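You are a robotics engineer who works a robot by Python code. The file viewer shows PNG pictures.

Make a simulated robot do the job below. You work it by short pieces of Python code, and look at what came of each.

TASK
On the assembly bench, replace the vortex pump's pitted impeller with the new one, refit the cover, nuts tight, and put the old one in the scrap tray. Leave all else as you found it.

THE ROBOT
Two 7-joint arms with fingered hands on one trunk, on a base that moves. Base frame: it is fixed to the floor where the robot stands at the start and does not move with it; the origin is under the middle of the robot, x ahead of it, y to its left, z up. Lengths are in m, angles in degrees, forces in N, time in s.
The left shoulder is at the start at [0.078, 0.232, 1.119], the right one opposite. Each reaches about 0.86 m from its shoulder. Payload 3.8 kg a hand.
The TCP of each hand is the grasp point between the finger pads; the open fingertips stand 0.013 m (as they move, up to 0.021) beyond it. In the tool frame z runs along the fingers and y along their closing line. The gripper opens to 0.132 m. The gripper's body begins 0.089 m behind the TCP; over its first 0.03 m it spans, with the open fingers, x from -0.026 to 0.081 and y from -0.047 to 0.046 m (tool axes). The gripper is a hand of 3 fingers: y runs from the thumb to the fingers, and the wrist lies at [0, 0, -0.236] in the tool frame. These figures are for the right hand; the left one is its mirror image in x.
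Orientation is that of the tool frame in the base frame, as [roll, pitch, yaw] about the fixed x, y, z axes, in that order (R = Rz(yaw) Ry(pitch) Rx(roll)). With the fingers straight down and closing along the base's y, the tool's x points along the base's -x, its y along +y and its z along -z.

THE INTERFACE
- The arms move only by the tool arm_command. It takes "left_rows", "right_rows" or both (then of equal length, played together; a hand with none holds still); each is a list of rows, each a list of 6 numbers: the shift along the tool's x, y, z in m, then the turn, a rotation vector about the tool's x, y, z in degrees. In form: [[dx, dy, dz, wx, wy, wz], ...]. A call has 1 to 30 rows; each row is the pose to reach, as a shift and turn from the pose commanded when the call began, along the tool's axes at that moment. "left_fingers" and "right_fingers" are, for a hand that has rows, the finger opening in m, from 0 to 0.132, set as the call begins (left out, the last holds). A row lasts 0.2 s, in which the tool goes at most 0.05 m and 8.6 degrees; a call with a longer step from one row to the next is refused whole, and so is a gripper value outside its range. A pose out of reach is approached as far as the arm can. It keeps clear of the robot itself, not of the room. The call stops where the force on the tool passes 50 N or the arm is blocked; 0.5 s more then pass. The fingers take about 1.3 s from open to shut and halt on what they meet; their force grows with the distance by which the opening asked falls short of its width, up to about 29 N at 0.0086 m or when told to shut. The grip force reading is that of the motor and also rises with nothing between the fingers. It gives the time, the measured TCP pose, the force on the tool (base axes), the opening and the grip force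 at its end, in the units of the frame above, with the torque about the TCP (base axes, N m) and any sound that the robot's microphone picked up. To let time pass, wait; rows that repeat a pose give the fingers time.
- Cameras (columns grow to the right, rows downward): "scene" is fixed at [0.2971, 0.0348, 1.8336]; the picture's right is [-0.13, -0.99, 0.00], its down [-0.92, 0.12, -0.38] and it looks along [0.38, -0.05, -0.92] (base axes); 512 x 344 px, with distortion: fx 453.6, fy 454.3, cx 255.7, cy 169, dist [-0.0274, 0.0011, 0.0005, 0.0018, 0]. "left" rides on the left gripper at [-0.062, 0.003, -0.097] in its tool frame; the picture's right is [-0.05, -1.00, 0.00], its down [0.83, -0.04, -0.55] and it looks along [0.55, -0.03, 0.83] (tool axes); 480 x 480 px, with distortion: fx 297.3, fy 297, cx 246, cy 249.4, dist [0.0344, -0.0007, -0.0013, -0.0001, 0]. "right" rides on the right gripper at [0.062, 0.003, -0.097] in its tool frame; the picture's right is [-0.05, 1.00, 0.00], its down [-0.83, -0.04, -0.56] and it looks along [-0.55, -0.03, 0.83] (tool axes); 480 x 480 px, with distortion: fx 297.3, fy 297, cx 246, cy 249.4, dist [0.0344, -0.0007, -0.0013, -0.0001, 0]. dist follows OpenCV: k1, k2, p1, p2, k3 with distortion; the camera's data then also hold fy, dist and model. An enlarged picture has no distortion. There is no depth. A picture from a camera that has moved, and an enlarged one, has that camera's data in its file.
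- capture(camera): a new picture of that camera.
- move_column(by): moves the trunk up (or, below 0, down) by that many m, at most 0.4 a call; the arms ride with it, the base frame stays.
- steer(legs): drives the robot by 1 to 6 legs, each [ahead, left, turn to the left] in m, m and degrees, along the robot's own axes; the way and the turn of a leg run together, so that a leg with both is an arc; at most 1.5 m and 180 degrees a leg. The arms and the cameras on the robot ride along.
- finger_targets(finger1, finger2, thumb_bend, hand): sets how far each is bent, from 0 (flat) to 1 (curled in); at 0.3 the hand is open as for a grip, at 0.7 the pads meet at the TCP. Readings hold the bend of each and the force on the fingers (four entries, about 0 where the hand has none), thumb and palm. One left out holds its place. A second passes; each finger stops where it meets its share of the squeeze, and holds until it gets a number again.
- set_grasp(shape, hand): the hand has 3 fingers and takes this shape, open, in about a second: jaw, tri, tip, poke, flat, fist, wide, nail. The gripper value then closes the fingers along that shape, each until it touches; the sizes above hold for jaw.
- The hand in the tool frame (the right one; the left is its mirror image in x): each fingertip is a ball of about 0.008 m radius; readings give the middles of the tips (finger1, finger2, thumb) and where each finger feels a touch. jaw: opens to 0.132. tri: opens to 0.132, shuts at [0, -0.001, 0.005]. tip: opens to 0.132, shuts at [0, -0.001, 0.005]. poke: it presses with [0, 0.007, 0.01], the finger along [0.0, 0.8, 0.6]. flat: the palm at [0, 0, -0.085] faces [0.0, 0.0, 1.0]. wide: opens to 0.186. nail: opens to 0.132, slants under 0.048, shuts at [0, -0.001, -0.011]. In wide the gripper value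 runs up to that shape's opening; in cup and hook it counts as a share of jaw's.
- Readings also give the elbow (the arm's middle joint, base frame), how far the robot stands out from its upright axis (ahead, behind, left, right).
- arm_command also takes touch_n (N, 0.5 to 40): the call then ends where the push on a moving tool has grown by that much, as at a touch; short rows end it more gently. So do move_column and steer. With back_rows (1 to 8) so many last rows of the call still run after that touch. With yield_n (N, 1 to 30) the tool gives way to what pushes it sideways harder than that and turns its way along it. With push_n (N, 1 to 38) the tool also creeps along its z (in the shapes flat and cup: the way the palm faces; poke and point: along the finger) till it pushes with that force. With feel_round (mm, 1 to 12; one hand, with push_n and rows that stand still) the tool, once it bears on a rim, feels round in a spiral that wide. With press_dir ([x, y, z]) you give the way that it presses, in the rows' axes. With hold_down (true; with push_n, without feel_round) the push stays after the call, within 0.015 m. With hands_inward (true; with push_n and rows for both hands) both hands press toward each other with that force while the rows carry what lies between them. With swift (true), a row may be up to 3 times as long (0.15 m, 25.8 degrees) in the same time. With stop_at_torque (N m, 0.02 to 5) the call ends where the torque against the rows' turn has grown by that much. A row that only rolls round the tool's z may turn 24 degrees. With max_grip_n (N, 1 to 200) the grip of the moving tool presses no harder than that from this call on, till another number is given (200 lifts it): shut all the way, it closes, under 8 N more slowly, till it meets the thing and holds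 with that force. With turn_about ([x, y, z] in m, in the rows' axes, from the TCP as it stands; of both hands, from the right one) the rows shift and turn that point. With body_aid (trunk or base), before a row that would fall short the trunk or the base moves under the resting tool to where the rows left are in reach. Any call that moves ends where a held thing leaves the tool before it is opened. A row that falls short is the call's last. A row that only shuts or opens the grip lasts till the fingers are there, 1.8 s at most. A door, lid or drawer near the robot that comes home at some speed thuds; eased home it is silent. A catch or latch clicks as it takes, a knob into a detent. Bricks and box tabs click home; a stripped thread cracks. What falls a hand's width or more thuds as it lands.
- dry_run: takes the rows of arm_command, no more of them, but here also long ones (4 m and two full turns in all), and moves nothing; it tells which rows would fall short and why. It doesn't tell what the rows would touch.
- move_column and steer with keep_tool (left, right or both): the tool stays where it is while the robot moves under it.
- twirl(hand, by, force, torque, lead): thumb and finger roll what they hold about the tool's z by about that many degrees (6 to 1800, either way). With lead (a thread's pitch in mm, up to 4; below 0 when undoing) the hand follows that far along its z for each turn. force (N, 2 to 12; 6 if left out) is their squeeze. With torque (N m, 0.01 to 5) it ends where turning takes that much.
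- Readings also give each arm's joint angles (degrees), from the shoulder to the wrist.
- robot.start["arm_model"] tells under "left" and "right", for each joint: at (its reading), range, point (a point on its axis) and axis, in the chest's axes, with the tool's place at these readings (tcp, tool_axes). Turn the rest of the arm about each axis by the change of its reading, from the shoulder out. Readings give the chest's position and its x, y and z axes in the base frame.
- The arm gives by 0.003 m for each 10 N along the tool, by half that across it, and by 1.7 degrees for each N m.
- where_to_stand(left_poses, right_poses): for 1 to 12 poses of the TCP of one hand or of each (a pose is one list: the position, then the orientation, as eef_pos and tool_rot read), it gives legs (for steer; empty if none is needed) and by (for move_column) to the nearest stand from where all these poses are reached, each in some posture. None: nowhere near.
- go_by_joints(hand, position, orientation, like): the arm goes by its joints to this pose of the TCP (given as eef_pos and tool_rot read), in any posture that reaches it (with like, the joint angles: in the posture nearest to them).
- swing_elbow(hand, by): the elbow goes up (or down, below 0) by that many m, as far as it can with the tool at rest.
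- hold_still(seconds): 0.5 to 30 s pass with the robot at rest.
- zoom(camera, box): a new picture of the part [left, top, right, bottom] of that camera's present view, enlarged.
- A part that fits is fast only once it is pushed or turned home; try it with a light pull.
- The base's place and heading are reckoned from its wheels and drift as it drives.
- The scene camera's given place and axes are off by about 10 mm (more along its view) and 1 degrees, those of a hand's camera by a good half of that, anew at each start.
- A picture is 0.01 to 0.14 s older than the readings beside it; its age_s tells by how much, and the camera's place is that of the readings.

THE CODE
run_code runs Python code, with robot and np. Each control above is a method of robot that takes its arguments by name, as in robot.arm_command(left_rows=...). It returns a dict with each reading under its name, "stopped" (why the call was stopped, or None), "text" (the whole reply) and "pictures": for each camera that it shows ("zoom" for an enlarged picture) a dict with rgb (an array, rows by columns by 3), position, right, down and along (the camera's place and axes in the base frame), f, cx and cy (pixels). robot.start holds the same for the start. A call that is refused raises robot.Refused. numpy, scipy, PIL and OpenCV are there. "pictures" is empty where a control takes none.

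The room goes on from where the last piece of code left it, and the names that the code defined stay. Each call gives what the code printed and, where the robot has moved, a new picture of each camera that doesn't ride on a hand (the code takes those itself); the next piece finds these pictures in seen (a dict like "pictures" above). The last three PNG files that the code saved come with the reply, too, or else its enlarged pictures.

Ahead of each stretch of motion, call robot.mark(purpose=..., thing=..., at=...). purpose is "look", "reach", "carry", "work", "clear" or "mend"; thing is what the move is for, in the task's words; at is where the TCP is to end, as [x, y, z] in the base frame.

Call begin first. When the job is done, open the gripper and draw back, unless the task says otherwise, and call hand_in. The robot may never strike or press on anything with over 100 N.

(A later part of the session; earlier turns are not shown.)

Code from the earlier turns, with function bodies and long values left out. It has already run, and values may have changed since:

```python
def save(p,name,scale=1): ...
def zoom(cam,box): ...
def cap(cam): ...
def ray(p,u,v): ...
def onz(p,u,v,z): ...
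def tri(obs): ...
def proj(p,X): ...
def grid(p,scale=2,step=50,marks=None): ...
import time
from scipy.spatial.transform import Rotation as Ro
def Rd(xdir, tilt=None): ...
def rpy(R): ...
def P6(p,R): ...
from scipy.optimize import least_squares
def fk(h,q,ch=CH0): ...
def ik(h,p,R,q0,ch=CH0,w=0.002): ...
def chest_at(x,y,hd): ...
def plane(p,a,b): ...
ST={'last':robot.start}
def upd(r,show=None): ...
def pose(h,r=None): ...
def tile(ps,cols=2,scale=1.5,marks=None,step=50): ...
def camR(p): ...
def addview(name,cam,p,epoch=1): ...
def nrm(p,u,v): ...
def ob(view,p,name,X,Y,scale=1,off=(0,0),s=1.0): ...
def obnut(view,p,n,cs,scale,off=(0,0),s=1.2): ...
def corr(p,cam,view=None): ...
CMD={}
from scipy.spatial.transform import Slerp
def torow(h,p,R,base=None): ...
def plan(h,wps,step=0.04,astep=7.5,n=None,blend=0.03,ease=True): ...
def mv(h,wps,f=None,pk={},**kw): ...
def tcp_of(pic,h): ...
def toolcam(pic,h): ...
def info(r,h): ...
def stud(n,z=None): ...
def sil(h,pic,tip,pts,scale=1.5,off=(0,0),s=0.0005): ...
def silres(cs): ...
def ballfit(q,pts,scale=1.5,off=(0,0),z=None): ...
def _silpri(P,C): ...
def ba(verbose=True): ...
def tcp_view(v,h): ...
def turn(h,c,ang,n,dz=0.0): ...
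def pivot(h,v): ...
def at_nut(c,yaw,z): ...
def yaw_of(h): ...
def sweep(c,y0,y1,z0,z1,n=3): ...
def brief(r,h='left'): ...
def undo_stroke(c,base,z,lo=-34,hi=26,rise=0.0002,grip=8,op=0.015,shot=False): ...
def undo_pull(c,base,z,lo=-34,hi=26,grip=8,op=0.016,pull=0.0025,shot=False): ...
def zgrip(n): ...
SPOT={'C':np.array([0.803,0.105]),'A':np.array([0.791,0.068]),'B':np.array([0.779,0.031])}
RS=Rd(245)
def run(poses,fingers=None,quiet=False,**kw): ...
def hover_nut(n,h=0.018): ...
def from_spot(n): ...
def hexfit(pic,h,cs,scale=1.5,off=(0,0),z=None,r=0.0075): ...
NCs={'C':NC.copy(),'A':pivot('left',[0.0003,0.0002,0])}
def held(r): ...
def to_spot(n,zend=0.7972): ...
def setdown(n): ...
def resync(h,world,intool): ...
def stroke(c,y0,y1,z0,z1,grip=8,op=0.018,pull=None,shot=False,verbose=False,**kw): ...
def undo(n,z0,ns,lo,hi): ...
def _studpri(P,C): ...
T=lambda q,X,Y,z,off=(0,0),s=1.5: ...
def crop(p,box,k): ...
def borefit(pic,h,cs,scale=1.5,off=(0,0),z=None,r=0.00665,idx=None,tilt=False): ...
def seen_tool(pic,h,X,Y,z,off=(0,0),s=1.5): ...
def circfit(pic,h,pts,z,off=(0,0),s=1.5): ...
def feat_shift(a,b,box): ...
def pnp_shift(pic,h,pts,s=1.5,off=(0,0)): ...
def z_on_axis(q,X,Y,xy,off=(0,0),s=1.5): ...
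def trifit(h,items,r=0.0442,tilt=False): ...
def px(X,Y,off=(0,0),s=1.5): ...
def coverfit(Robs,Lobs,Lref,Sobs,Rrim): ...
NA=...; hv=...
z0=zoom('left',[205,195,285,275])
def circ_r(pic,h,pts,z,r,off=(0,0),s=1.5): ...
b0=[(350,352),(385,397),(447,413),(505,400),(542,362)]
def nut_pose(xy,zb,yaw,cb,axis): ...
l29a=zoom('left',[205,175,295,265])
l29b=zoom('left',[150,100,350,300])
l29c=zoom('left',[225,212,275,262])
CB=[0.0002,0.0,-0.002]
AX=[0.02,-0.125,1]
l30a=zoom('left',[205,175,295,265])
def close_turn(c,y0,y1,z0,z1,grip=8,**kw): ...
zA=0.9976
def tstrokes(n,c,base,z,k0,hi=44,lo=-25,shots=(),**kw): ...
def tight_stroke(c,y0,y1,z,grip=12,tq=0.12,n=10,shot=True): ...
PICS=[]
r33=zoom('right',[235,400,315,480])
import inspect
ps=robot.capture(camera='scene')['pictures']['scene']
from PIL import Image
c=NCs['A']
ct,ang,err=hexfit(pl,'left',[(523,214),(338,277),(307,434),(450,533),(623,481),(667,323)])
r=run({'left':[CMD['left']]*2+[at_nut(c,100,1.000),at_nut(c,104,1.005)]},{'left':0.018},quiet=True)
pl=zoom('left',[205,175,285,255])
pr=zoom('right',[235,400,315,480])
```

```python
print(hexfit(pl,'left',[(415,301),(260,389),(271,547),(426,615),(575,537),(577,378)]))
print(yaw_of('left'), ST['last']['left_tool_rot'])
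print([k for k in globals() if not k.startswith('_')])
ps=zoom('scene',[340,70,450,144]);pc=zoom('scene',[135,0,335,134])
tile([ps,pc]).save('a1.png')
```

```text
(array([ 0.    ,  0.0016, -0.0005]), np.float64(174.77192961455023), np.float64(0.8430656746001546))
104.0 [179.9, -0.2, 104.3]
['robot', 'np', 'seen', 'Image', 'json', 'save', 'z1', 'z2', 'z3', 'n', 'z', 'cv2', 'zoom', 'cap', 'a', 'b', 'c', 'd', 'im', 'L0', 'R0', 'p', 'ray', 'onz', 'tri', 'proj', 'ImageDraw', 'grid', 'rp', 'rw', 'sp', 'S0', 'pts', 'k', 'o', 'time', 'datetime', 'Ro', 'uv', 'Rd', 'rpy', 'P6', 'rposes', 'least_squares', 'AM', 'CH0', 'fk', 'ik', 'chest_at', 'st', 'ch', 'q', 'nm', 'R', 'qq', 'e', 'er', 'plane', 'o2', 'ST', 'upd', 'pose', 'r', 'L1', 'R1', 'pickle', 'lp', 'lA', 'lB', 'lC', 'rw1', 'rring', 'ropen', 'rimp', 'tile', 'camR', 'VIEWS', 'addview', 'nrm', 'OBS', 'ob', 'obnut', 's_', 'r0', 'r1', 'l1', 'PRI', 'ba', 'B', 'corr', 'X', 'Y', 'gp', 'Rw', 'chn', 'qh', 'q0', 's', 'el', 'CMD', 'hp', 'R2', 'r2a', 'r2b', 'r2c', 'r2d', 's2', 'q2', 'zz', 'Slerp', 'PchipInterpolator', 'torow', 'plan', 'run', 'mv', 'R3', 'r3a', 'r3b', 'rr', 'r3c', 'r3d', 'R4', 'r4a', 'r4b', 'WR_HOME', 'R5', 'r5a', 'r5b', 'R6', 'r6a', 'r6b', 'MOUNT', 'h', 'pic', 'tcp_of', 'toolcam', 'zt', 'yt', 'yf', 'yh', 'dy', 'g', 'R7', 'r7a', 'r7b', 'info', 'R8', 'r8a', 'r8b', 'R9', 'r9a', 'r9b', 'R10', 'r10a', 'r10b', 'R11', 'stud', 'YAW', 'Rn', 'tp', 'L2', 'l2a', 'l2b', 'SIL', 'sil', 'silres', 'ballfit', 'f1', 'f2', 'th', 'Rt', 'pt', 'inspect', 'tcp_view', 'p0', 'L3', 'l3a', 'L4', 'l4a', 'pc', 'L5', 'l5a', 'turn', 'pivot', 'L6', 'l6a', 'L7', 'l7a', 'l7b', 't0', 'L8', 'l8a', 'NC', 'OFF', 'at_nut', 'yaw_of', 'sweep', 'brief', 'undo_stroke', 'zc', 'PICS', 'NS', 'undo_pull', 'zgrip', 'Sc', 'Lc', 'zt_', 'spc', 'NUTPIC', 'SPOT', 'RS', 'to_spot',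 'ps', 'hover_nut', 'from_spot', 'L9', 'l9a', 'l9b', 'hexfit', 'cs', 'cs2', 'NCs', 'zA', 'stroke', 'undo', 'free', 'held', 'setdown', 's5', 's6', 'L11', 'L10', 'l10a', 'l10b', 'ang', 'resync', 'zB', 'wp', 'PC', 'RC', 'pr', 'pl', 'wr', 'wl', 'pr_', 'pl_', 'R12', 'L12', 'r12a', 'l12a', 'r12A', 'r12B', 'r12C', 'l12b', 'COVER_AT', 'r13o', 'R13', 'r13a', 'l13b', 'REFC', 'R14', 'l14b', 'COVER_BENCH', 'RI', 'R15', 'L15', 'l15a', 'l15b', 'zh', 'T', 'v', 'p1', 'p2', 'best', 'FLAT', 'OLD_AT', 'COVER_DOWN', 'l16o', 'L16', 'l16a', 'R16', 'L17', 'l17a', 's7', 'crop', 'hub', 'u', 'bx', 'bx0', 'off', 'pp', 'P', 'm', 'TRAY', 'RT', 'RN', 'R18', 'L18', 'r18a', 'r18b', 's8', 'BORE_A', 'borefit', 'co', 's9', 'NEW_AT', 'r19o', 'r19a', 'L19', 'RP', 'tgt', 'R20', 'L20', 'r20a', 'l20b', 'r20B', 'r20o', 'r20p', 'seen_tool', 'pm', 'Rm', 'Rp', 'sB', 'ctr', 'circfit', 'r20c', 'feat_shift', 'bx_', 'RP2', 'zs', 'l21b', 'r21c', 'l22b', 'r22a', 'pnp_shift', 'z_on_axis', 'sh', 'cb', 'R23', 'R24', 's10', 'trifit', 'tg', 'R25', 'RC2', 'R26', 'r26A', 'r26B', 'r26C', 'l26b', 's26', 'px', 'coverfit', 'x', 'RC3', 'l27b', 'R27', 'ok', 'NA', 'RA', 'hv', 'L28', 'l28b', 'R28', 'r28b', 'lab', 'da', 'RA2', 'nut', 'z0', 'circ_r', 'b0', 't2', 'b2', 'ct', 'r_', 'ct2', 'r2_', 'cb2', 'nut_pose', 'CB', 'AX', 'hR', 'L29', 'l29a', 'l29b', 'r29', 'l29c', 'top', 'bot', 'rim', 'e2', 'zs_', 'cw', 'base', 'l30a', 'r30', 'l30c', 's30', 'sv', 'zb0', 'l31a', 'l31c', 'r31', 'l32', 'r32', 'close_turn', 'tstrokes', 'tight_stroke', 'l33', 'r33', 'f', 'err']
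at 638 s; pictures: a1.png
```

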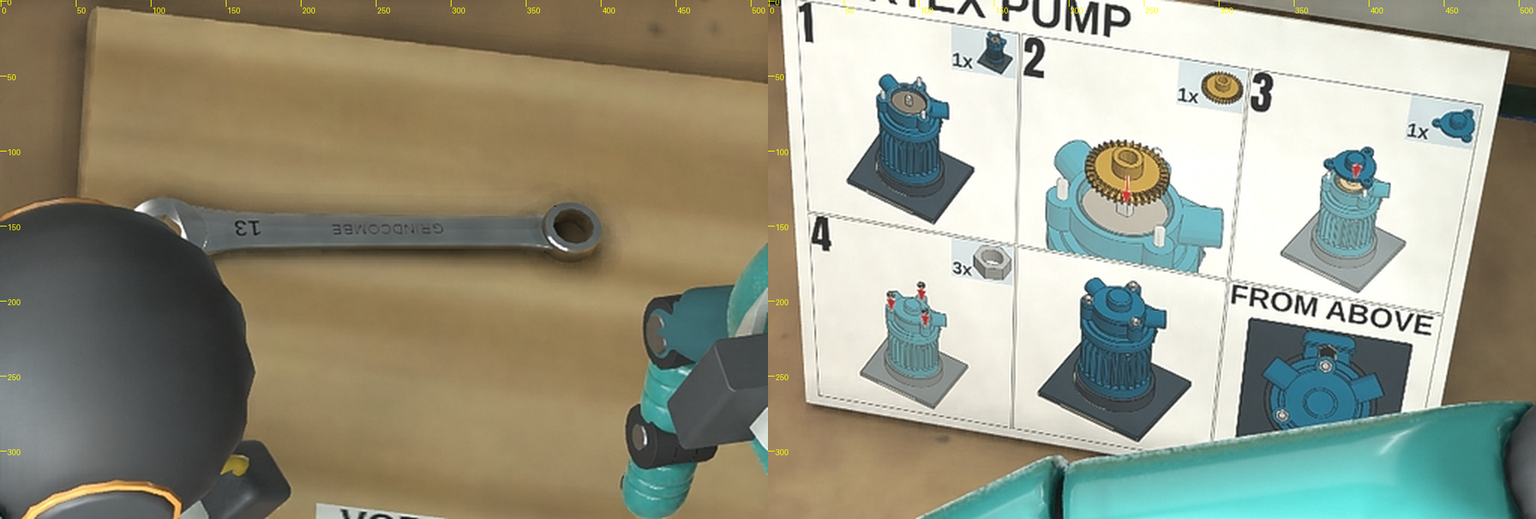

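```python
print(SPOT,rpy(RS),hv,NA,CB,AX,b0,z0)
```

```text
{'C': array([0.803, 0.105]), 'A': array([0.791, 0.068]), 'B': array([0.788, 0.06 ])} [-180.    0. -115.] [ 0.7011 -0.0495  0.816 ] [ 0.7001 -0.0489  0.806 ] [0.0002, 0.0, -0.002] [0.02, -0.125, 1] [(350, 352), (385, 397), (447, 413), (505, 400), (542, 362)] {'position': array([0.7356, 0.0021, 0.8936]), 'right': array([ 0.8518, -0.5237, -0.0032]), 'down': array([-0.4345, -0.7101,  0.554 ]), 'along': array([-0.2924, -0.4705, -0.8325]), 'f': 1783.6, 'cx': 245.8, 'cy': 326.0, 'age_s': 0.025, 'rgb': array([[[48, 96, 84],
        [48, 96, 84],
        [49, 97, 85],
        ...,
        [75, 62, 45],
        [74, 61, 43],
        [73, 61, 44]],

       [[48, 96, 84],
        [49, 97, 85],
        [49, 97, 85],
        ...,
        [75, 61, 45],
        [74, 60, 44],
        [73, 61, 44]],

       [[50, 99, 86],
        [49, 98, 86],
        [50, 99, 87],
        ...,
        [75, 61, 44],
        [74, 60, 44],
        [74, 61, 45]],

       ...,

       [[33, 89, 80],
        [37, 92, 83],
        [37, 93, 83],
        ...,
        [73, 60, 44],
        [74, 60, 44],
        [73, 60, 44]],

       [[35, 91, 80],
        [37, 93, 82],
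        [37, 94, 84],
        ...,
        [74, 61, 44],
        [75, 62, 46],
        [75, 62, 46]],

       [[37, 90, 81],
        [37, 92, 82],
        [38, 94, 85],
        ...,
        [75, 63, 46],
        [77, 64, 47],
        [77, 64, 48]]], shape=(480, 480, 3), dtype=uint8)}
at 638 s; pictures: none, as the robot has not moved
```

```python
s=SPOT['B'];p=CMD['left'][0]
robot.mark(purpose='reach',thing='cover nut',at=[float(s[0]),float(s[1]),0.816])
wps=[(np.r_[p[:2],1.04],Rd(112)),(np.r_[0.25*p[:2]+0.75*s,0.99],Rd(195)),(np.r_[s,0.88],RS),(np.r_[s,0.816],RS)]
ps=plan('left',wps,step=0.04,astep=8.0)
print(len(ps),robot.dry_run(left_rows=[torow('left',*x) for x in ps[:30]])['text'][:300])
r=run({'left':ps},{'left':0.024});info(r,'left')
l34=zoom('left',[205,180,285,260]);L34=cap('left')
tile([l34,L34]).save('a1.png')
```

```text
21 every row is in reach
left fingertips at the last pose, as now bent (base frame): [[0.776, 0.079, 0.827], [0.766, 0.057, 0.827], [0.803, 0.054, 0.828]]
t 643.0 stop None | p [0.785  0.0612 0.8169] rot [180.0, 0.0, -114.8] F [-0.1, 0.0, -0.5] T [-0.01, 0.03, 0.0] w 0.0225 g 0.0
  tips [[-0.012, 0.0202, -0.0112], [0.0112, 0.0201, -0.01], [0.0002, -0.0214, -0.0119]] ff [0.0, 0.0, 0.0, 0.1, 0.0, 0.0] touch None
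at 643 s; pictures: scene, a1.png
```

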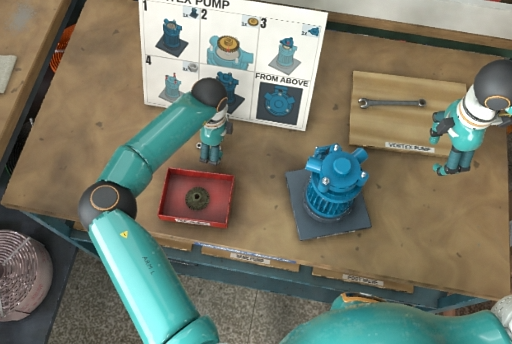

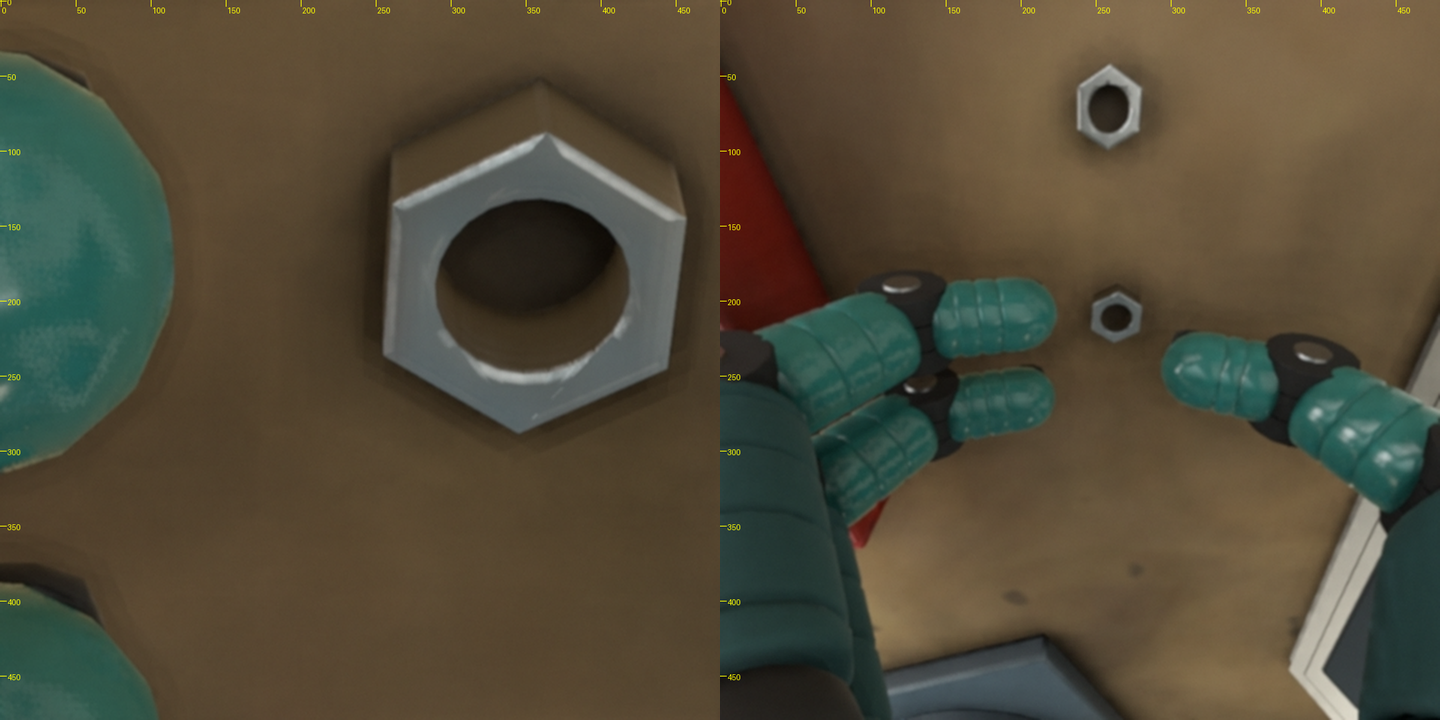

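```python
cs=[(547,132),(393,204),(384,355),(518,433),(667,369),(686,217)]
ct,ang,err=hexfit(l34,'left',cs);print(ct,ang,err, pivot('left',ct))
ct2,ang2,err2=hexfit(l34,'left',cs,z=0.0105);print(ct2,ang2,err2, pivot('left',ct2))
csC=[(1110,64),(1077,88),(1077,126),(1108,150),(1141,128),(1142,89)]
ctC,angC,errC=hexfit(L34,'left',csC,off=(720,0),z=ct[2]);print(ctC,angC,errC,pivot('left',ctC))
print(CMD['left'][0])
```

```text
[-0.001  -0.0034  0.0102] 179.97677241428562 0.8718748338166904 [0.7915 0.0594 0.8058]
[-0.0008 -0.0035  0.0105] 179.97678673074773 0.9843244466998442 [0.7915 0.0593 0.8055]
[-0.0488  0.0023  0.0102] 177.68139732600838 2.2355366065420412 [0.8065 0.1052 0.8058]
[0.788 0.06  0.816]
at 643 s; pictures: none, as the robot has not moved
```

```python
NB=pivot('left',ct);NCspot=pivot('left',ctC)
def pick_nut(N,yaw):
    robot.mark(purpose='reach',thing='cover nut',at=[float(N[0]),float(N[1]),0.797])
    r=run({'left':[at_nut(N,yaw,0.809),at_nut(N,yaw,0.8035),at_nut(N,yaw,0.8005)]},{'left':0.020},quiet=True);print(brief(r))
    if r['stopped']: return r
    r=run({'left':[CMD['left']]*5},quiet=True,push_n=3);print(brief(r))
    PICS.append(zoom('left',[205,195,285,275]))
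    r=run({'left':[CMD['left']]*6},{'left':0.0},quiet=True,push_n=3,max_grip_n=5);print(brief(r))
    robot.mark(purpose='carry',thing='cover nut',at=[float(N[0]),float(N[1]),0.813])
    p,R=CMD['left']
    r=run({'left':[(p+[0,0,0.008],R),(p+[0,0,0.016],R)]},quiet=True);print(brief(r))
    PICS.append(zoom('left',[205,195,285,275]))
    return r
PICS.clear()
r=pick_nut(NB,245);info(r,'left')
tile(PICS).save('a1.png')
```

```text
t643.9 z0.8003 F[0.1, 0.2, -0.3] Tz0.02 w0.0202 ff[0.1, 0.0, 0.0] tipy[0.018, 0.0172, -0.0191] tipz[-0.011, -0.0108, -0.0118]
t645.3 z0.7965 F[-0.1, 0.9, 3.8] Tz0.02 w0.02 ff[1.9, 1.1, 0.6] tipy[0.018, 0.0184, -0.0191] tipz[-0.011, -0.0107, -0.0118]
t647.0 z0.7969 F[0.5, -0.2, 3.8] Tz0.02 w0.0034 ff[3.7, 3.5, 4.2] tipy[0.0075, 0.0091, -0.0107] tipz[-0.0103, -0.0113, -0.0129]
t647.9 z0.8118 F[-0.1, 0.1, 1.1] Tz0.01 w0.0021 ff[3.3, 3.2, 3.8] tipy[0.0075, 0.0091, -0.0103] tipz[-0.0103, -0.0113, -0.0114]
  tips [[-0.0123, 0.0075, -0.0103], [0.012, 0.0091, -0.0113], [-0.0007, -0.0103, -0.0114]] ff [3.3, 3.2, 0.0, 0.0, 3.8, 0.0] touch [[-0.0068, 0.0031, -0.0049], [0.007, 0.0039, -0.0054], [0.0008, -0.0041, -0.0057]]
at 648 s; pictures: scene, a1.png
```

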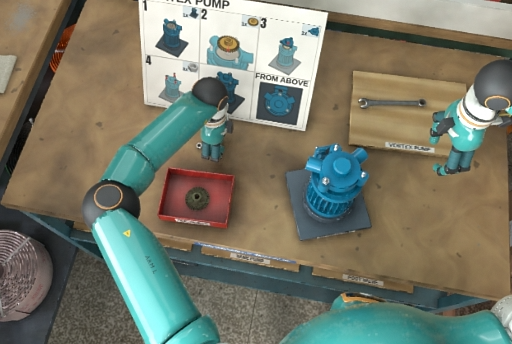

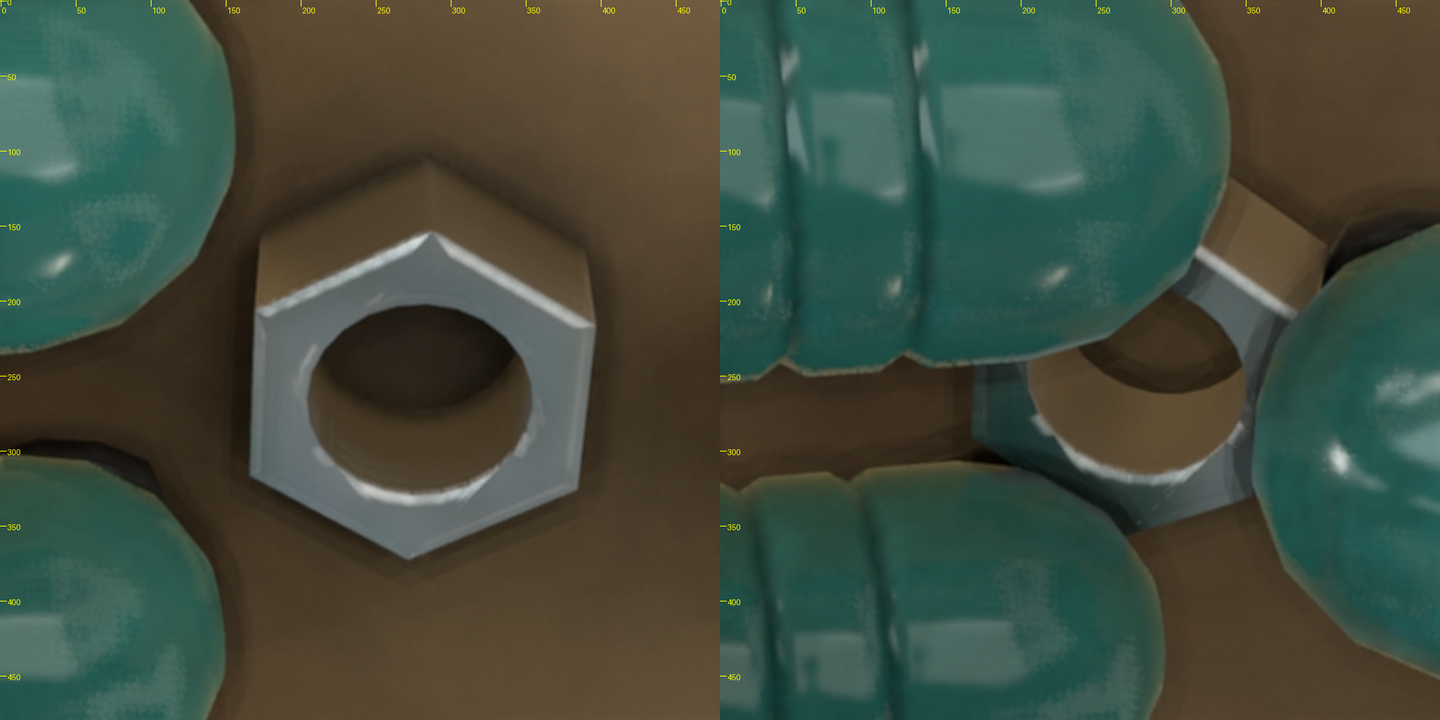

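```python
pk=PICS[1]
top=[(1028,375),(1045,425),(1100,463),(1155,474),(1210,461),(1240,425),(1245,385),(1225,330),(1180,295)]
bot=[(1078,345),(1120,378),(1180,393),(1238,378)]
top0=[(308,400),(330,455),(420,494),(505,460),(532,400),(500,335),(425,304),(340,335)]
c0,r0_,e0=circfit(PICS[0],'left',top0,-0.0089);print('lying',c0,r0_,e0, hexfit(PICS[0],'left',[(431,232),(256,311),(250,476),(409,559),(577,489),(596,326)]))
print('lying bottom',circ_r(PICS[0],'left',[(320,370),(360,400),(420,410),(480,395),(514,360)],-0.0024,r0_))
for zt_ in(-0.0095,-0.0088,-0.008):
    print(zt_,circfit(pk,'left',top,zt_,off=(720,0)),circ_r(pk,'left',bot,zt_+0.0064,r0_,off=(720,0)))
```

```text
lying [0.0005 0.0017] 0.00437299028761924 5.6039588314978246e-05 (array([-0.    ,  0.0018, -0.0098]), np.float64(179.825224698255), np.float64(0.6419379575841333))
lying bottom (array([0.0008, 0.0018]), np.float64(0.00016540360294778518))
-0.0095 (array([-0.0006,  0.0018]), np.float64(0.004213387993723622), np.float64(0.00027018665562223484)) (array([-0.0007,  0.0003]), np.float64(0.00011884282559165675))
-0.0088 (array([-0.0002,  0.0017]), np.float64(0.00424675017976563), np.float64(0.0002723260307484479)) (array([-0.0002,  0.0002]), np.float64(0.00012720479803712218))
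-0.008 (array([0.0003, 0.0017]), np.float64(0.004284878392385097), np.float64(0.00027477103089270077)) (array([0.0003, 0.0002]), np.float64(0.00013694901512378756))
at 648 s; pictures: none, as the robot has not moved
```

```python
a=zoom('left',[205,195,285,275]);time.sleep(3);b=zoom('left',[205,195,285,275])
r=robot.capture(camera='left');print(r.get('time'),r.get('left_fingertips'),r.get('left_finger forces'),r.get('left_touch'))
tile([a,b]).save('a1.png')
```

```text
None None None None
at 648 s; pictures: a1.png
```

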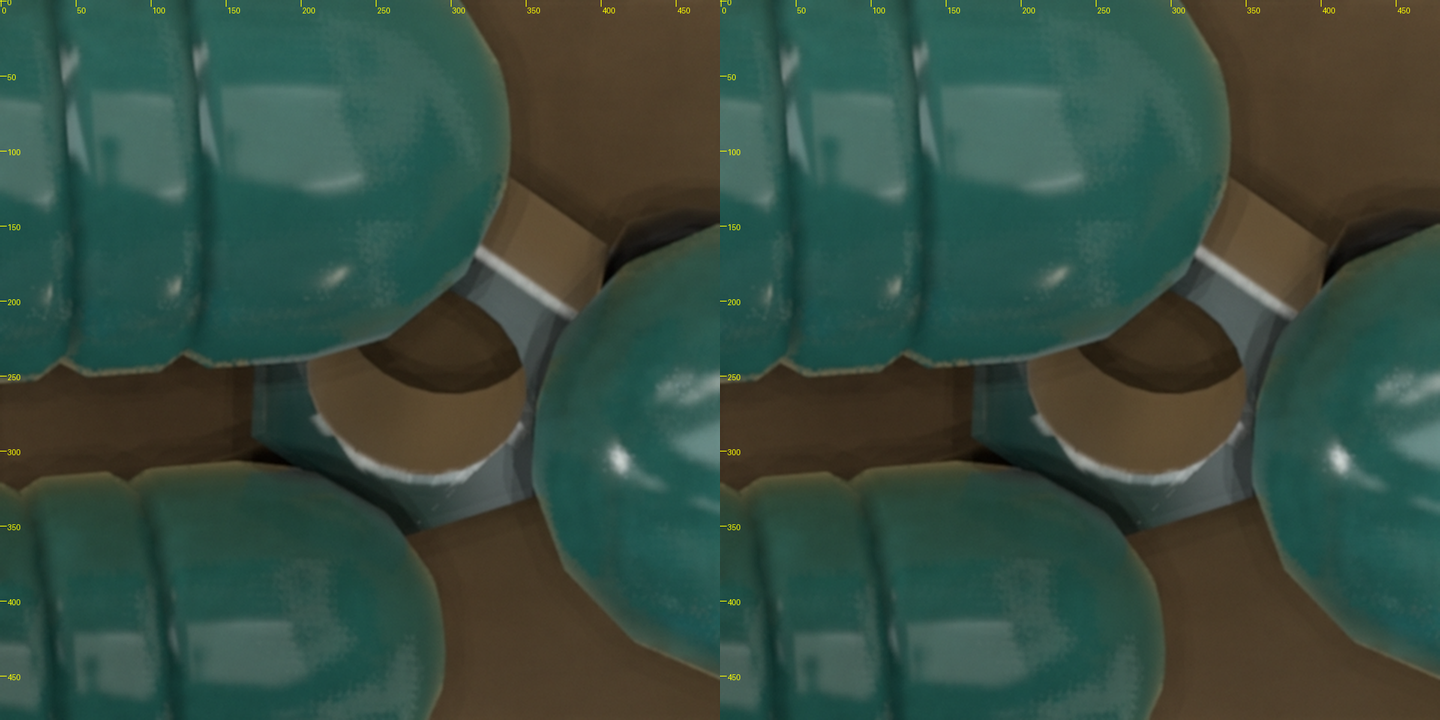

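```python
tile([l29a,l29b,l29c,l30a]).save('a1.png')
```

```text
at 648 s; pictures: a1.png
```

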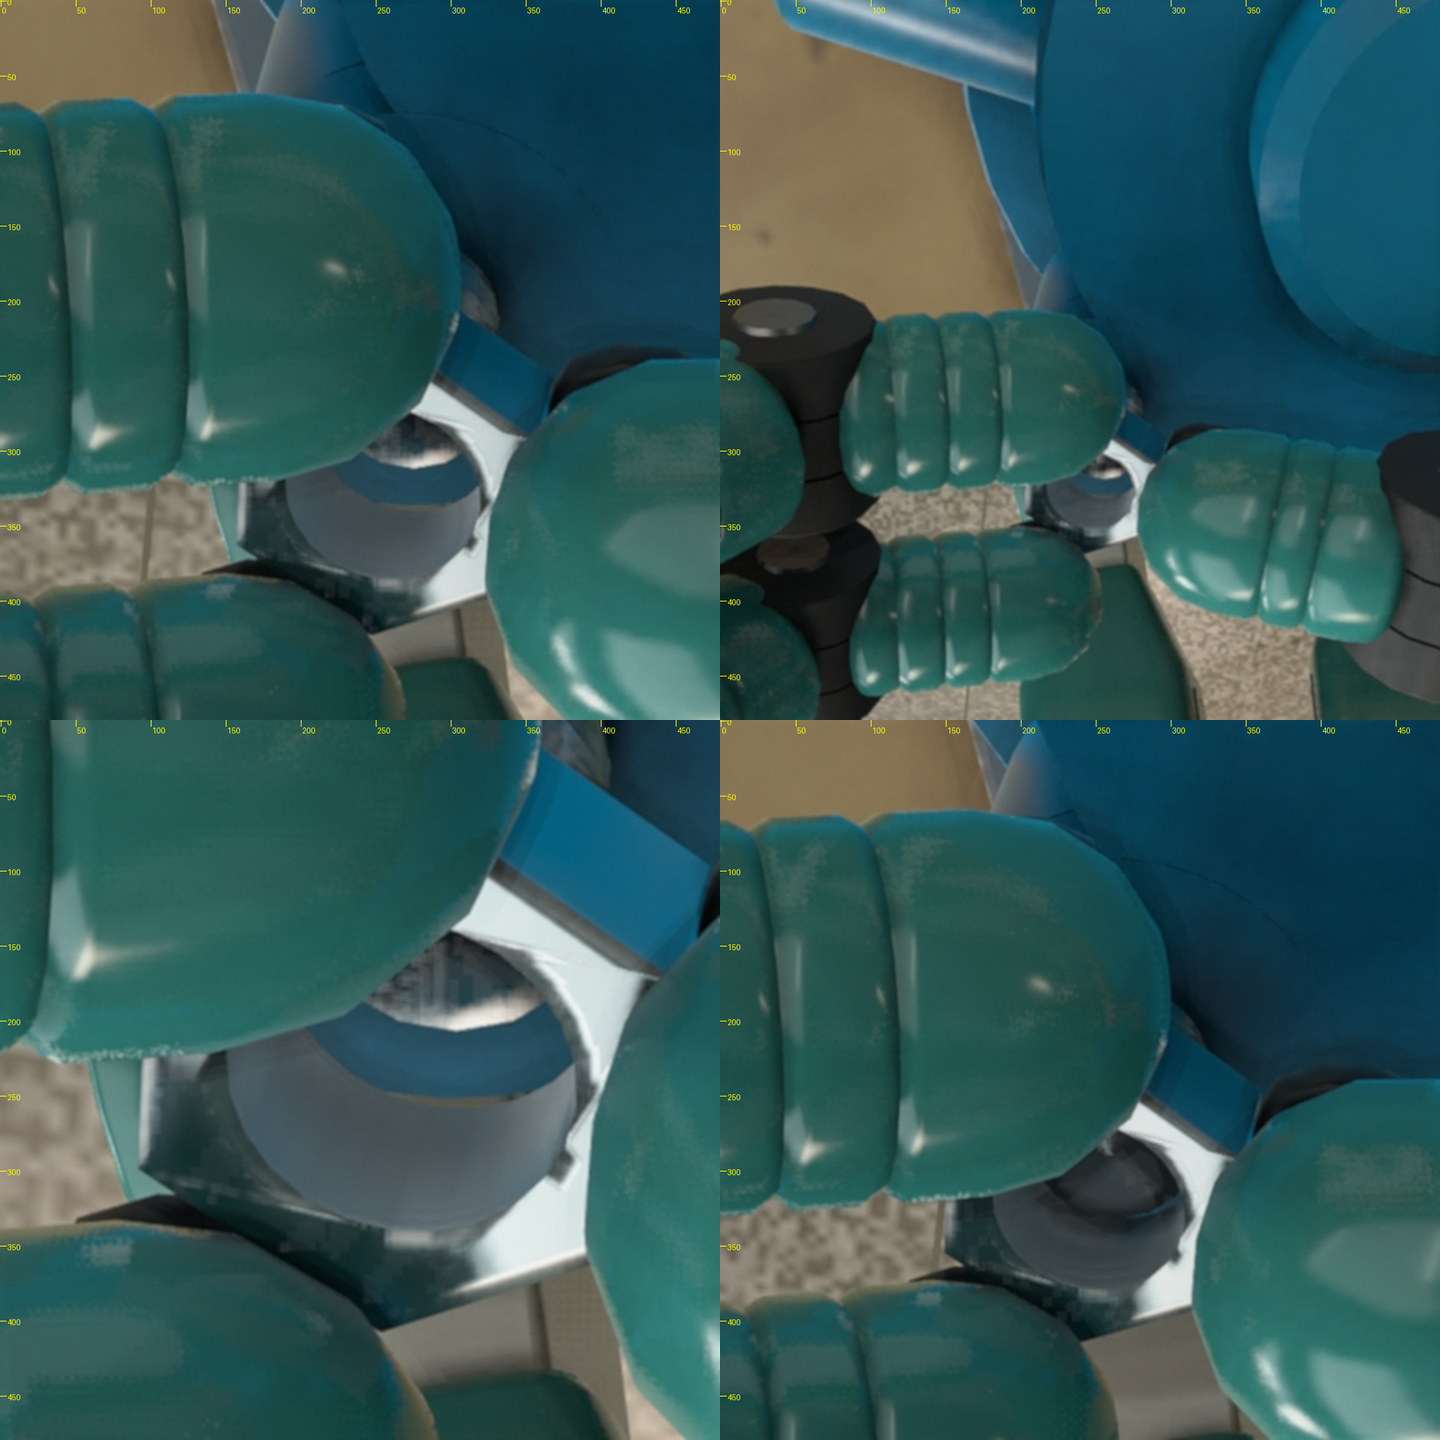

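```python
CB=[0.0,0.0003,-0.0025];AX=[0.0,-0.19,1]
cB=np.r_[0.5935,-0.2167,1.0056]
print(stud('B'),NCs['B'],stud('A'),NCs['A'])
tp,Rt=nut_pose(cB,1.0125,280,CB,AX)
p=CMD['left'][0]
robot.mark(purpose='carry',thing='cover nut',at=[float(x) for x in tp])
sl=Slerp([0,1],Ro.from_matrix([CMD['left'][1],Rt]))
wps=[(np.r_[p[:2]+[-0.008,-0.012],0.90],sl([0.1])[0].as_matrix()),(np.r_[0.70,-0.07,1.038],sl([0.55])[0].as_matrix()),(np.r_[tp[:2]+[0.003,0.004],1.042],Rt),(tp,Rt)]
ps=plan('left',wps,step=0.026,astep=6,blend=0.022)
print(len(ps),[round(x[0][2],3) for x in ps])
print(robot.dry_run(left_rows=[torow('left',*x) for x in ps[:30]])['text'][:200])
r=run({'left':ps});info(r,'left')
l35=zoom('left',[205,175,295,265]);r35=zoom('right',[170,340,310,480])
tile([l35,r35]).save('a1.png')
```

```text
[ 0.594  -0.2163  1.0055] [ 0.5925 -0.2169  1.0056] [ 0.5921 -0.1398  1.0055] [ 0.5921 -0.1398  1.0055]
21 [np.float64(0.825), np.float64(0.85), np.float64(0.874), np.float64(0.897), np.float64(0.916), np.float64(0.933), np.float64(0.951), np.float64(0.968), np.float64(0.985), np.float64(1.002), np.float64(1.019), np.float64(1.033), np.float64(1.039), np.float64(1.039), np.float64(1.04), np.float64(1.04), np.float64(1.041), np.float64(1.041), np.float64(1.038), np.float64(1.022), np.float64(1.01)]
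every row is in reach
left fingertips at the last pose, as now bent (base frame): [[0.584, -0.206, 1.021], [0.587, -0.23, 1.021], [0.605, -0.214, 1.018]]
t 652.5 stop None | p [ 0.592  -0.2172  1.0075] rot [169.1, -0.2, -79.7] F [-0.2, -0.1, -0.5] T [0.01, 0.0, 0.0] w 0.0021 g 5.1
  tips [[-0.0123, 0.0075, -0.0103], [0.012, 0.0091, -0.0113], [-0.0007, -0.0103, -0.0114]] ff [3.3, 3.4, 0.0, 0.0, 3.7, 0.0] touch [[-0.0075, 0.0028, -0.0058], [0.0067, 0.0034, -0.0035], [0.0, -0.0035, -0.0054]]
at 652 s; pictures: scene, a1.png
```

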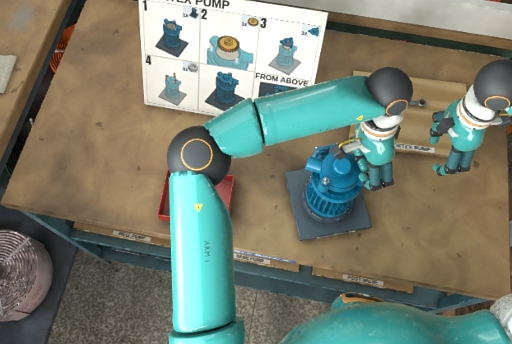

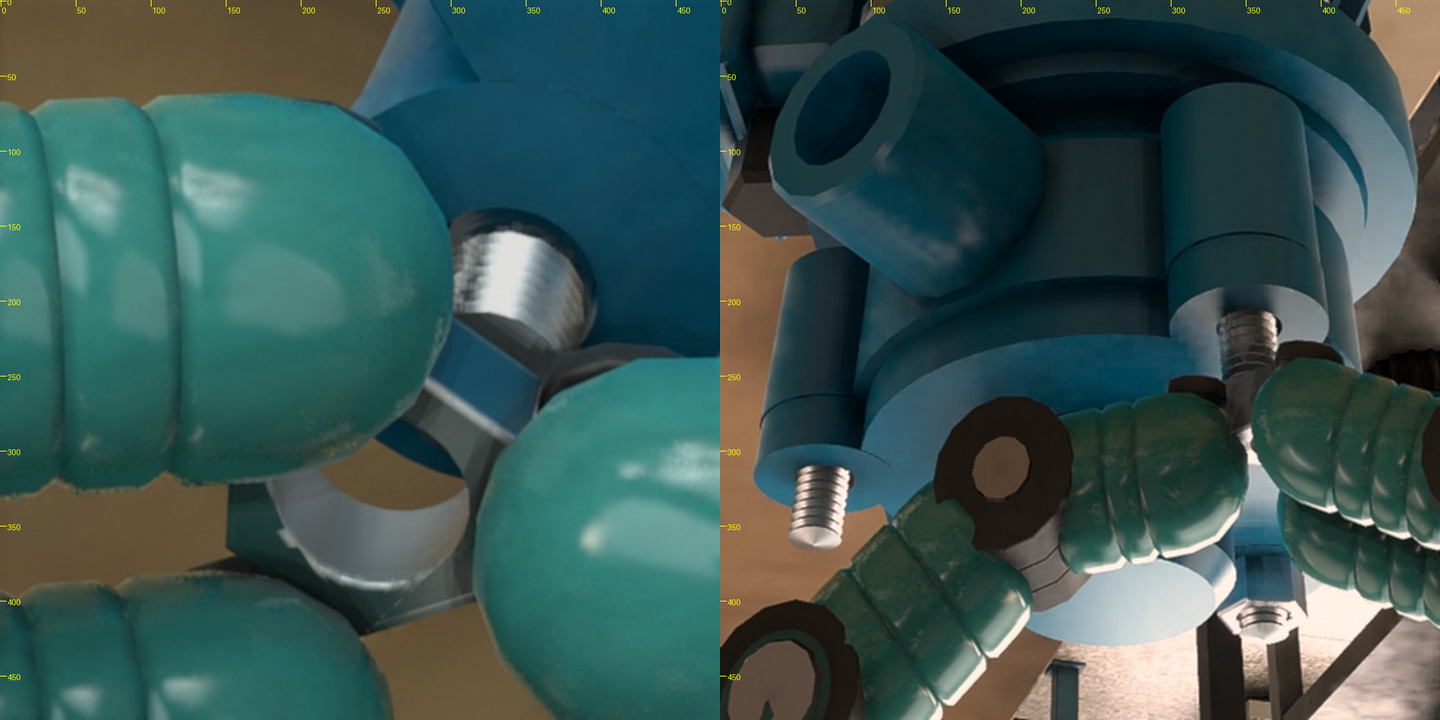

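```python
l35b=zoom('left',[230,190,290,250]);r35b=zoom('right',[245,385,300,440])
tile([l35b,r35b]).save('a1.png')
print(CMD['left'][0],tp)
```

```text
[ 0.5933 -0.2167  1.01  ] [ 0.5933 -0.2167  1.01  ]
at 652 s; pictures: a1.png
```

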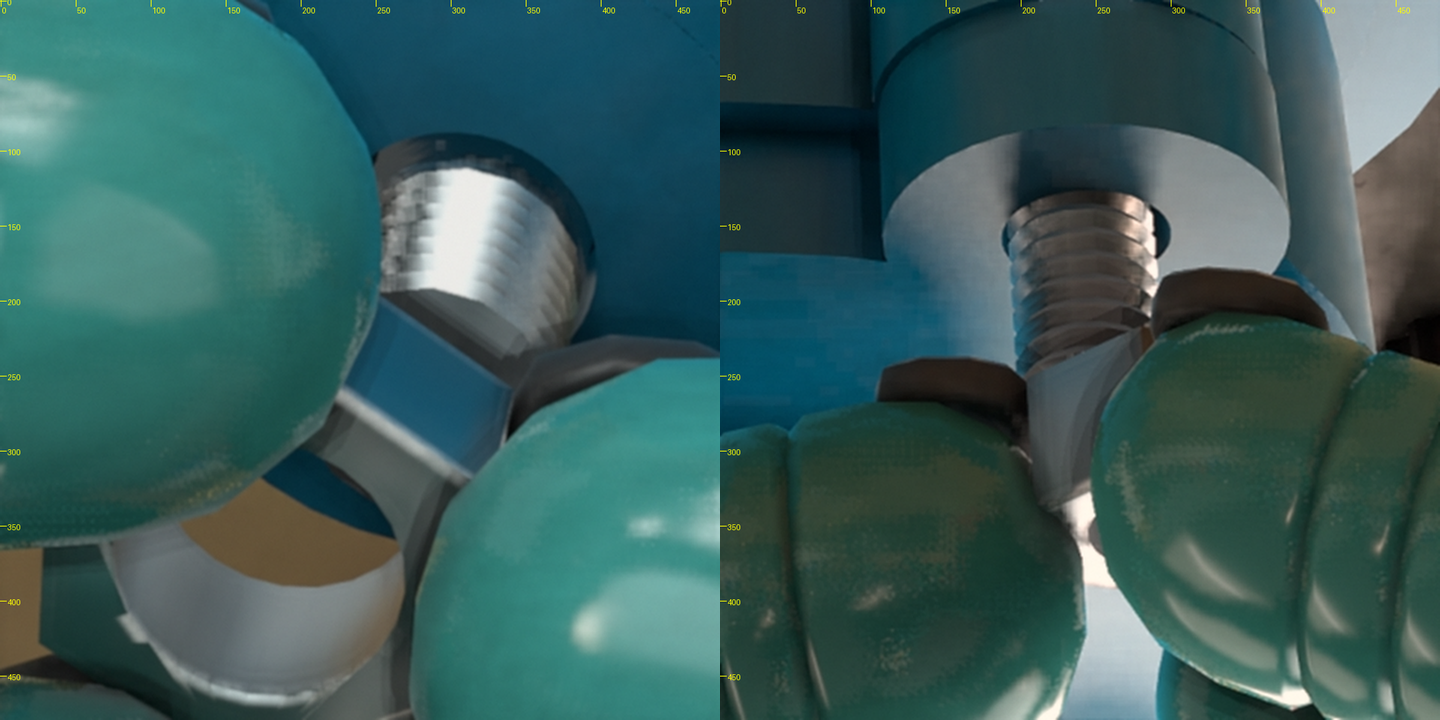

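```python
def rays_world(pic,pts,Rh,off=(0,0),s=1.5,h='left'):
    q=toolcam(pic,h);o=Rh@np.array(q['position'])
    D=np.array([Rh@(onz(q,(X-off[0])/s-.5,(Y-off[1])/s-.5,0.0)-np.array(q['position'])) for X,Y in pts]);return o,D
def onplane(o,D,z): return o+D*((z-o[2])/D[:,2])[:,None]
# lug radius from the picture of nut A
o,D=rays_world(pl,[(185,480),(260,585),(340,611),(500,605),(600,545),(655,460),(667,380),(640,290),(575,218),(490,180),(400,173),(320,190)],Rd(104))
P=onplane(o,D,0.0005-0.0065)[:,:2];x=np.linalg.lstsq(np.c_[2*P,np.ones(len(P))],(P**2).sum(1),rcond=None)[0];RL=np.sqrt(x[2]+x[:2]@x[:2]);print('lug r',RL,Rd(104).T@np.r_[x[:2],0])
def studfit(feats,Rh):
    """feats: list of (pic,pts,dz,r or None) ; returns stud point at cover height relative to TCP (world axes)"""
    RD=[(rays_world(p,pts,Rh),dz,r) for p,pts,dz,r in feats]
    def f(x):
        out=[]
        for (o,D),dz,r in RD:
            d=np.linalg.norm(onplane(o,D,x[2]+dz)[:,:2]-x[:2],axis=1);out+=list(d-(r if r else d.mean()))
        return np.array(out)*1e3
    s=least_squares(f,[0,0,-0.011],x_scale=1e-3);J=s.jac;return s.x,np.abs(s.fun).max(),np.sqrt(np.diag(np.linalg.inv(J.T@J)))*0.08
hole=[(378,155),(410,138),(450,133),(500,143),(545,170),(578,205),(595,250),(596,295),(580,330)]
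rim=[(385,293),(435,288),(480,305),(520,330),(535,348)]
lugf=[(378,122),(430,97),(480,84),(530,82),(590,92),(650,120),(700,160)];lugn=[(262,477),(320,515),(395,540)]
sx,e,sd=studfit([(l35b,hole,0,None),(l35b,rim,0.0087,0.004),(l35,lugf,0,RL),(l35b,lugn,0,RL)],Rt);print('stud rel TCP',sx,e,sd,'tool',Rt.T@sx)
top=[(104,545),(125,610),(165,668),(230,692),(300,692),(360,668),(398,615),(403,560),(385,510),(345,475),(305,450)]
bot=[(183,525),(230,567),(300,586),(360,575),(398,550)]
for zt_ in(-0.0095,-0.0088):
    print(zt_,circfit(l35b,'left',top,zt_),circ_r(l35b,'left',bot,zt_+0.0063,0.00435))
```

```text
lug r 0.011121003048795507 [0.0009 0.0018 0.    ]
stud rel TCP [ 0.003  0.003 -0.008] 0.619510854579744 [0.     0.0001 0.0003] tool [-0.0024 -0.0049  0.0072]
-0.0095 (array([-0.0006,  0.0019]), np.float64(0.00429683811774822), np.float64(0.0002704769256756693)) (array([-0.0007,  0.0004]), np.float64(7.695066475880454e-05))
-0.0088 (array([-0.0001,  0.0019]), np.float64(0.004330861073357882), np.float64(0.0002726185992001206)) (array([-0.0003,  0.0004]), np.float64(6.955677454720775e-05))
at 652 s; pictures: none, as the robot has not moved
```

```python
def cf(P):
    x=np.linalg.lstsq(np.c_[2*P,np.ones(len(P))],(P**2).sum(1),rcond=None)[0];r=np.sqrt(x[2]+x[:2]@x[:2]);return x[:2]*1e3,round(r*1e3,2),round(np.abs(np.linalg.norm(P-x[:2],axis=1)-r).max()*1e3,2)
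def cfr(P,r,c0):
    s=least_squares(lambda c:(np.linalg.norm(P-c,axis=1)-r)*1e3,c0,x_scale=1e-3);return s.x*1e3,round(np.abs(s.fun).max(),2)
for z in(-0.007,-0.009,-0.011):
    Ph=onplane(*rays_world(l35b,hole,Rt),z)[:,:2];Pr=onplane(*rays_world(l35b,rim,Rt),z+0.0087)[:,:2]
    Pl=np.r_[onplane(*rays_world(l35,lugf,Rt),z),onplane(*rays_world(l35b,lugn,Rt),z)][:,:2]
    h_=cf(Ph);print(z,'hole',h_,'rim',cfr(Pr,0.004,h_[0]/1e3),cf(Pr),'lug',cf(Pl),cfr(Pl,RL,h_[0]/1e3))
print('nut bottom rel TCP',Rt@np.array([-0.0005,0.0004,-0.003])*1e3,'top',Rt@np.array([-0.0004,0.0019,-0.0092])*1e3)
# right camera: where stud B's rim and the nut's lower edge are
for nm,p in(('r33',r33),('r35b',r35b)):
    print(nm,p['position'],[np.round(proj(corr(p,'right') if False else p,np.array([[0.594,-0.2163,z]]))*1.5,0) for z in(0.9991,1.0078)])
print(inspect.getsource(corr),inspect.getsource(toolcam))
```

```text
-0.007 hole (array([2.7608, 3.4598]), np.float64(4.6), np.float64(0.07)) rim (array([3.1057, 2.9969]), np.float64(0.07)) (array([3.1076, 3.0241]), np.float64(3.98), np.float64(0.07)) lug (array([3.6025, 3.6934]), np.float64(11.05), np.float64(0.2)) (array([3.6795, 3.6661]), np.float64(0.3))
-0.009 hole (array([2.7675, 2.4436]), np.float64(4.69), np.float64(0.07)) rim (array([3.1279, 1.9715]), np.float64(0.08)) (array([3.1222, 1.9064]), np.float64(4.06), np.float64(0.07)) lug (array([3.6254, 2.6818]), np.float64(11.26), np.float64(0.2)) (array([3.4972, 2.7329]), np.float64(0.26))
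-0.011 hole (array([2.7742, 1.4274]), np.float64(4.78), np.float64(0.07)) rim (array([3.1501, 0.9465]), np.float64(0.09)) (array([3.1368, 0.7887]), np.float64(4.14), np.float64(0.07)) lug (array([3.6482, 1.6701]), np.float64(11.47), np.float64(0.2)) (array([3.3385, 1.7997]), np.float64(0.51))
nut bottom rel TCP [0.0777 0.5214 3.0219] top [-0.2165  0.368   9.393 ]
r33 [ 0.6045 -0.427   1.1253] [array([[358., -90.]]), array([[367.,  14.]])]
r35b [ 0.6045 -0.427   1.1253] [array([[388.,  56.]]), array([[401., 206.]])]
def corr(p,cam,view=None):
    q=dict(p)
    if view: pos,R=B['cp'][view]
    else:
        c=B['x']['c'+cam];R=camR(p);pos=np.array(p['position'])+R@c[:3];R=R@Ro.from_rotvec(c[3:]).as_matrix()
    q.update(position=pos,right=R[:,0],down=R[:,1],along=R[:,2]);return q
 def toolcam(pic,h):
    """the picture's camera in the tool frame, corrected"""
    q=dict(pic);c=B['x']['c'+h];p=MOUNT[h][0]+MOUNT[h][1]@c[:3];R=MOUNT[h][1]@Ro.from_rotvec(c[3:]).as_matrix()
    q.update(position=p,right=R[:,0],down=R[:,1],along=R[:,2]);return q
at 652 s; pictures: none, as the robot has not moved
```

```python
resync('left',np.r_[cB[:2],1.0078],Rt.T@np.array([0.00311,0.00264,0.001]))
tp,Rt=nut_pose(cB,1.0098,280,[-0.0005,0.0004,-0.003],[0,-0.2,1])
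print(tp-CMD['left'][0])
robot.mark(purpose='carry',thing='cover nut',at=[float(x) for x in tp-[0,0,0.004]])
r=run({'left':[(tp,Rt)]*2});print(brief(r))
l36=zoom('left',[230,190,290,250]);r36=zoom('right',[245,385,300,440])
tile([l36,r36]).save('a1.png')
```

```text
resync by [-0.0029 -0.0026 -0.0032]
[ 0.003   0.0021 -0.    ]
t 652.9 stop None | p [ 0.597  -0.2147  1.0078] rot [168.7, -0.1, -79.6] F [0.1, 0.7, 0.2] T [0.0, -0.02, 0.01] w 0.0021 g 5.3
t652.9 z1.0078 F[0.1, 0.7, 0.2] Tz0.01 w0.0021 ff[3.4, 3.5, 3.7] tipy[0.0075, 0.0091, -0.0103] tipz[-0.0103, -0.0113, -0.0114]
at 653 s; pictures: scene, a1.png
```

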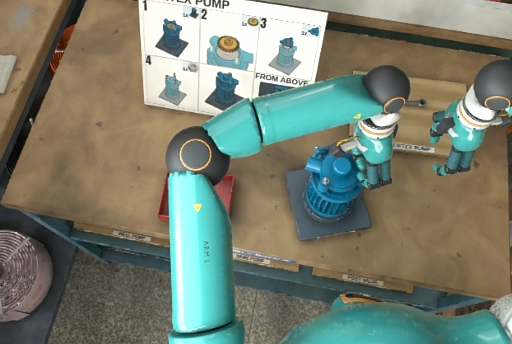

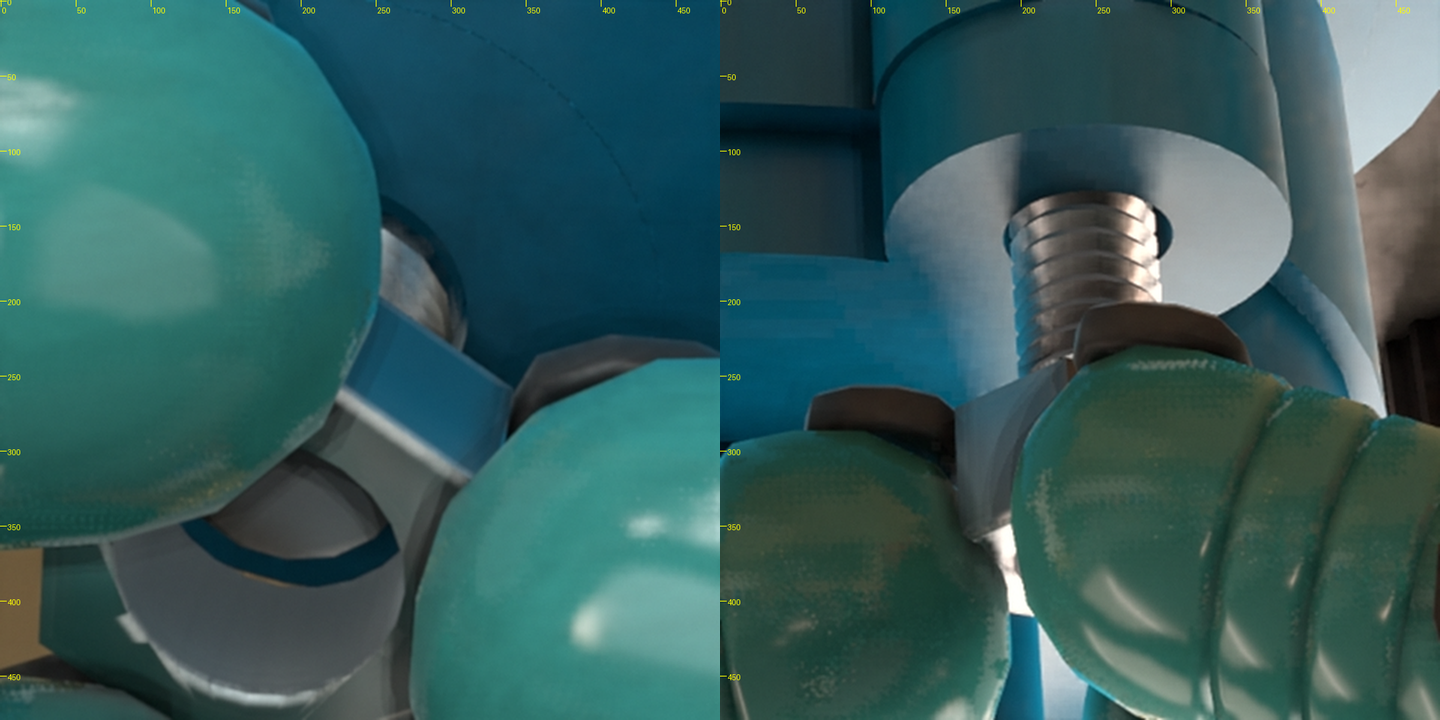

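```python
rim=[(207,520),(240,546),(285,558),(335,556),(370,540),(386,524)]
hole=[(383,198),(420,218),(452,260),(466,305),(463,345)]
for z in(0.0,0.001,0.002):
    Pr=onplane(*rays_world(l36,rim,Rt),z)[:,:2];Ph=onplane(*rays_world(l36,hole,Rt),z-0.0087)[:,:2]
    print(z,cfr(Pr,0.004,[0,0]),cfr(Ph,0.00463,[0,0]))
print('nut bottom rel TCP',Rt@np.array([-0.0005,0.0004,-0.003])*1e3)
```

```text
0.0 (array([-0.5708, -0.807 ]), np.float64(0.08)) (array([-0.912 , -0.3266]), np.float64(0.06))
0.001 (array([-0.5465, -0.1703]), np.float64(0.08)) (array([-0.9084,  0.1783]), np.float64(0.06))
0.002 (array([-0.5221,  0.4663]), np.float64(0.09)) (array([-0.9046,  0.6832]), np.float64(0.06))
nut bottom rel TCP [0.1063 0.5265 3.0202]
at 653 s; pictures: none, as the robot has not moved
```

```python
resync('left',np.r_[cB[:2],1.0078],Rt.T@np.array([-0.00055,-0.0001,0.001]))
CBb=[-0.0005,0.0004,-0.003];AXb=[0,-0.2,1]
ps=[nut_pose(cB,z,280,CBb,AXb) for z in(1.0092,1.008,1.007,1.006,1.0052)]
r=run({'left':ps},quiet=True,touch_n=1.5);print(brief(r),CMD['left'][0],ps[-1][0])
l37=zoom('left',[230,190,290,250]);r37=zoom('right',[245,385,300,440])
tile([l37,r37]).save('a1.png')
```

```text
resync by [0.0007 0.0006 0.    ]
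t654.4 z1.0044 F[0.5, -0.2, 0.5] Tz0.01 w0.0021 ff[3.4, 3.8, 4.3] tipy[0.0075, 0.0091, -0.0103] tipz[-0.0103, -0.0113, -0.0114] STOP stopped in row 5 (left hand): the force on the tool changed by as much as was asked; the commanded pose now lies on the row's line, as far along as the tool got [ 0.5934 -0.2172  1.0044] [ 0.5934 -0.2172  1.0022]
at 654 s; pictures: scene, a1.png
```

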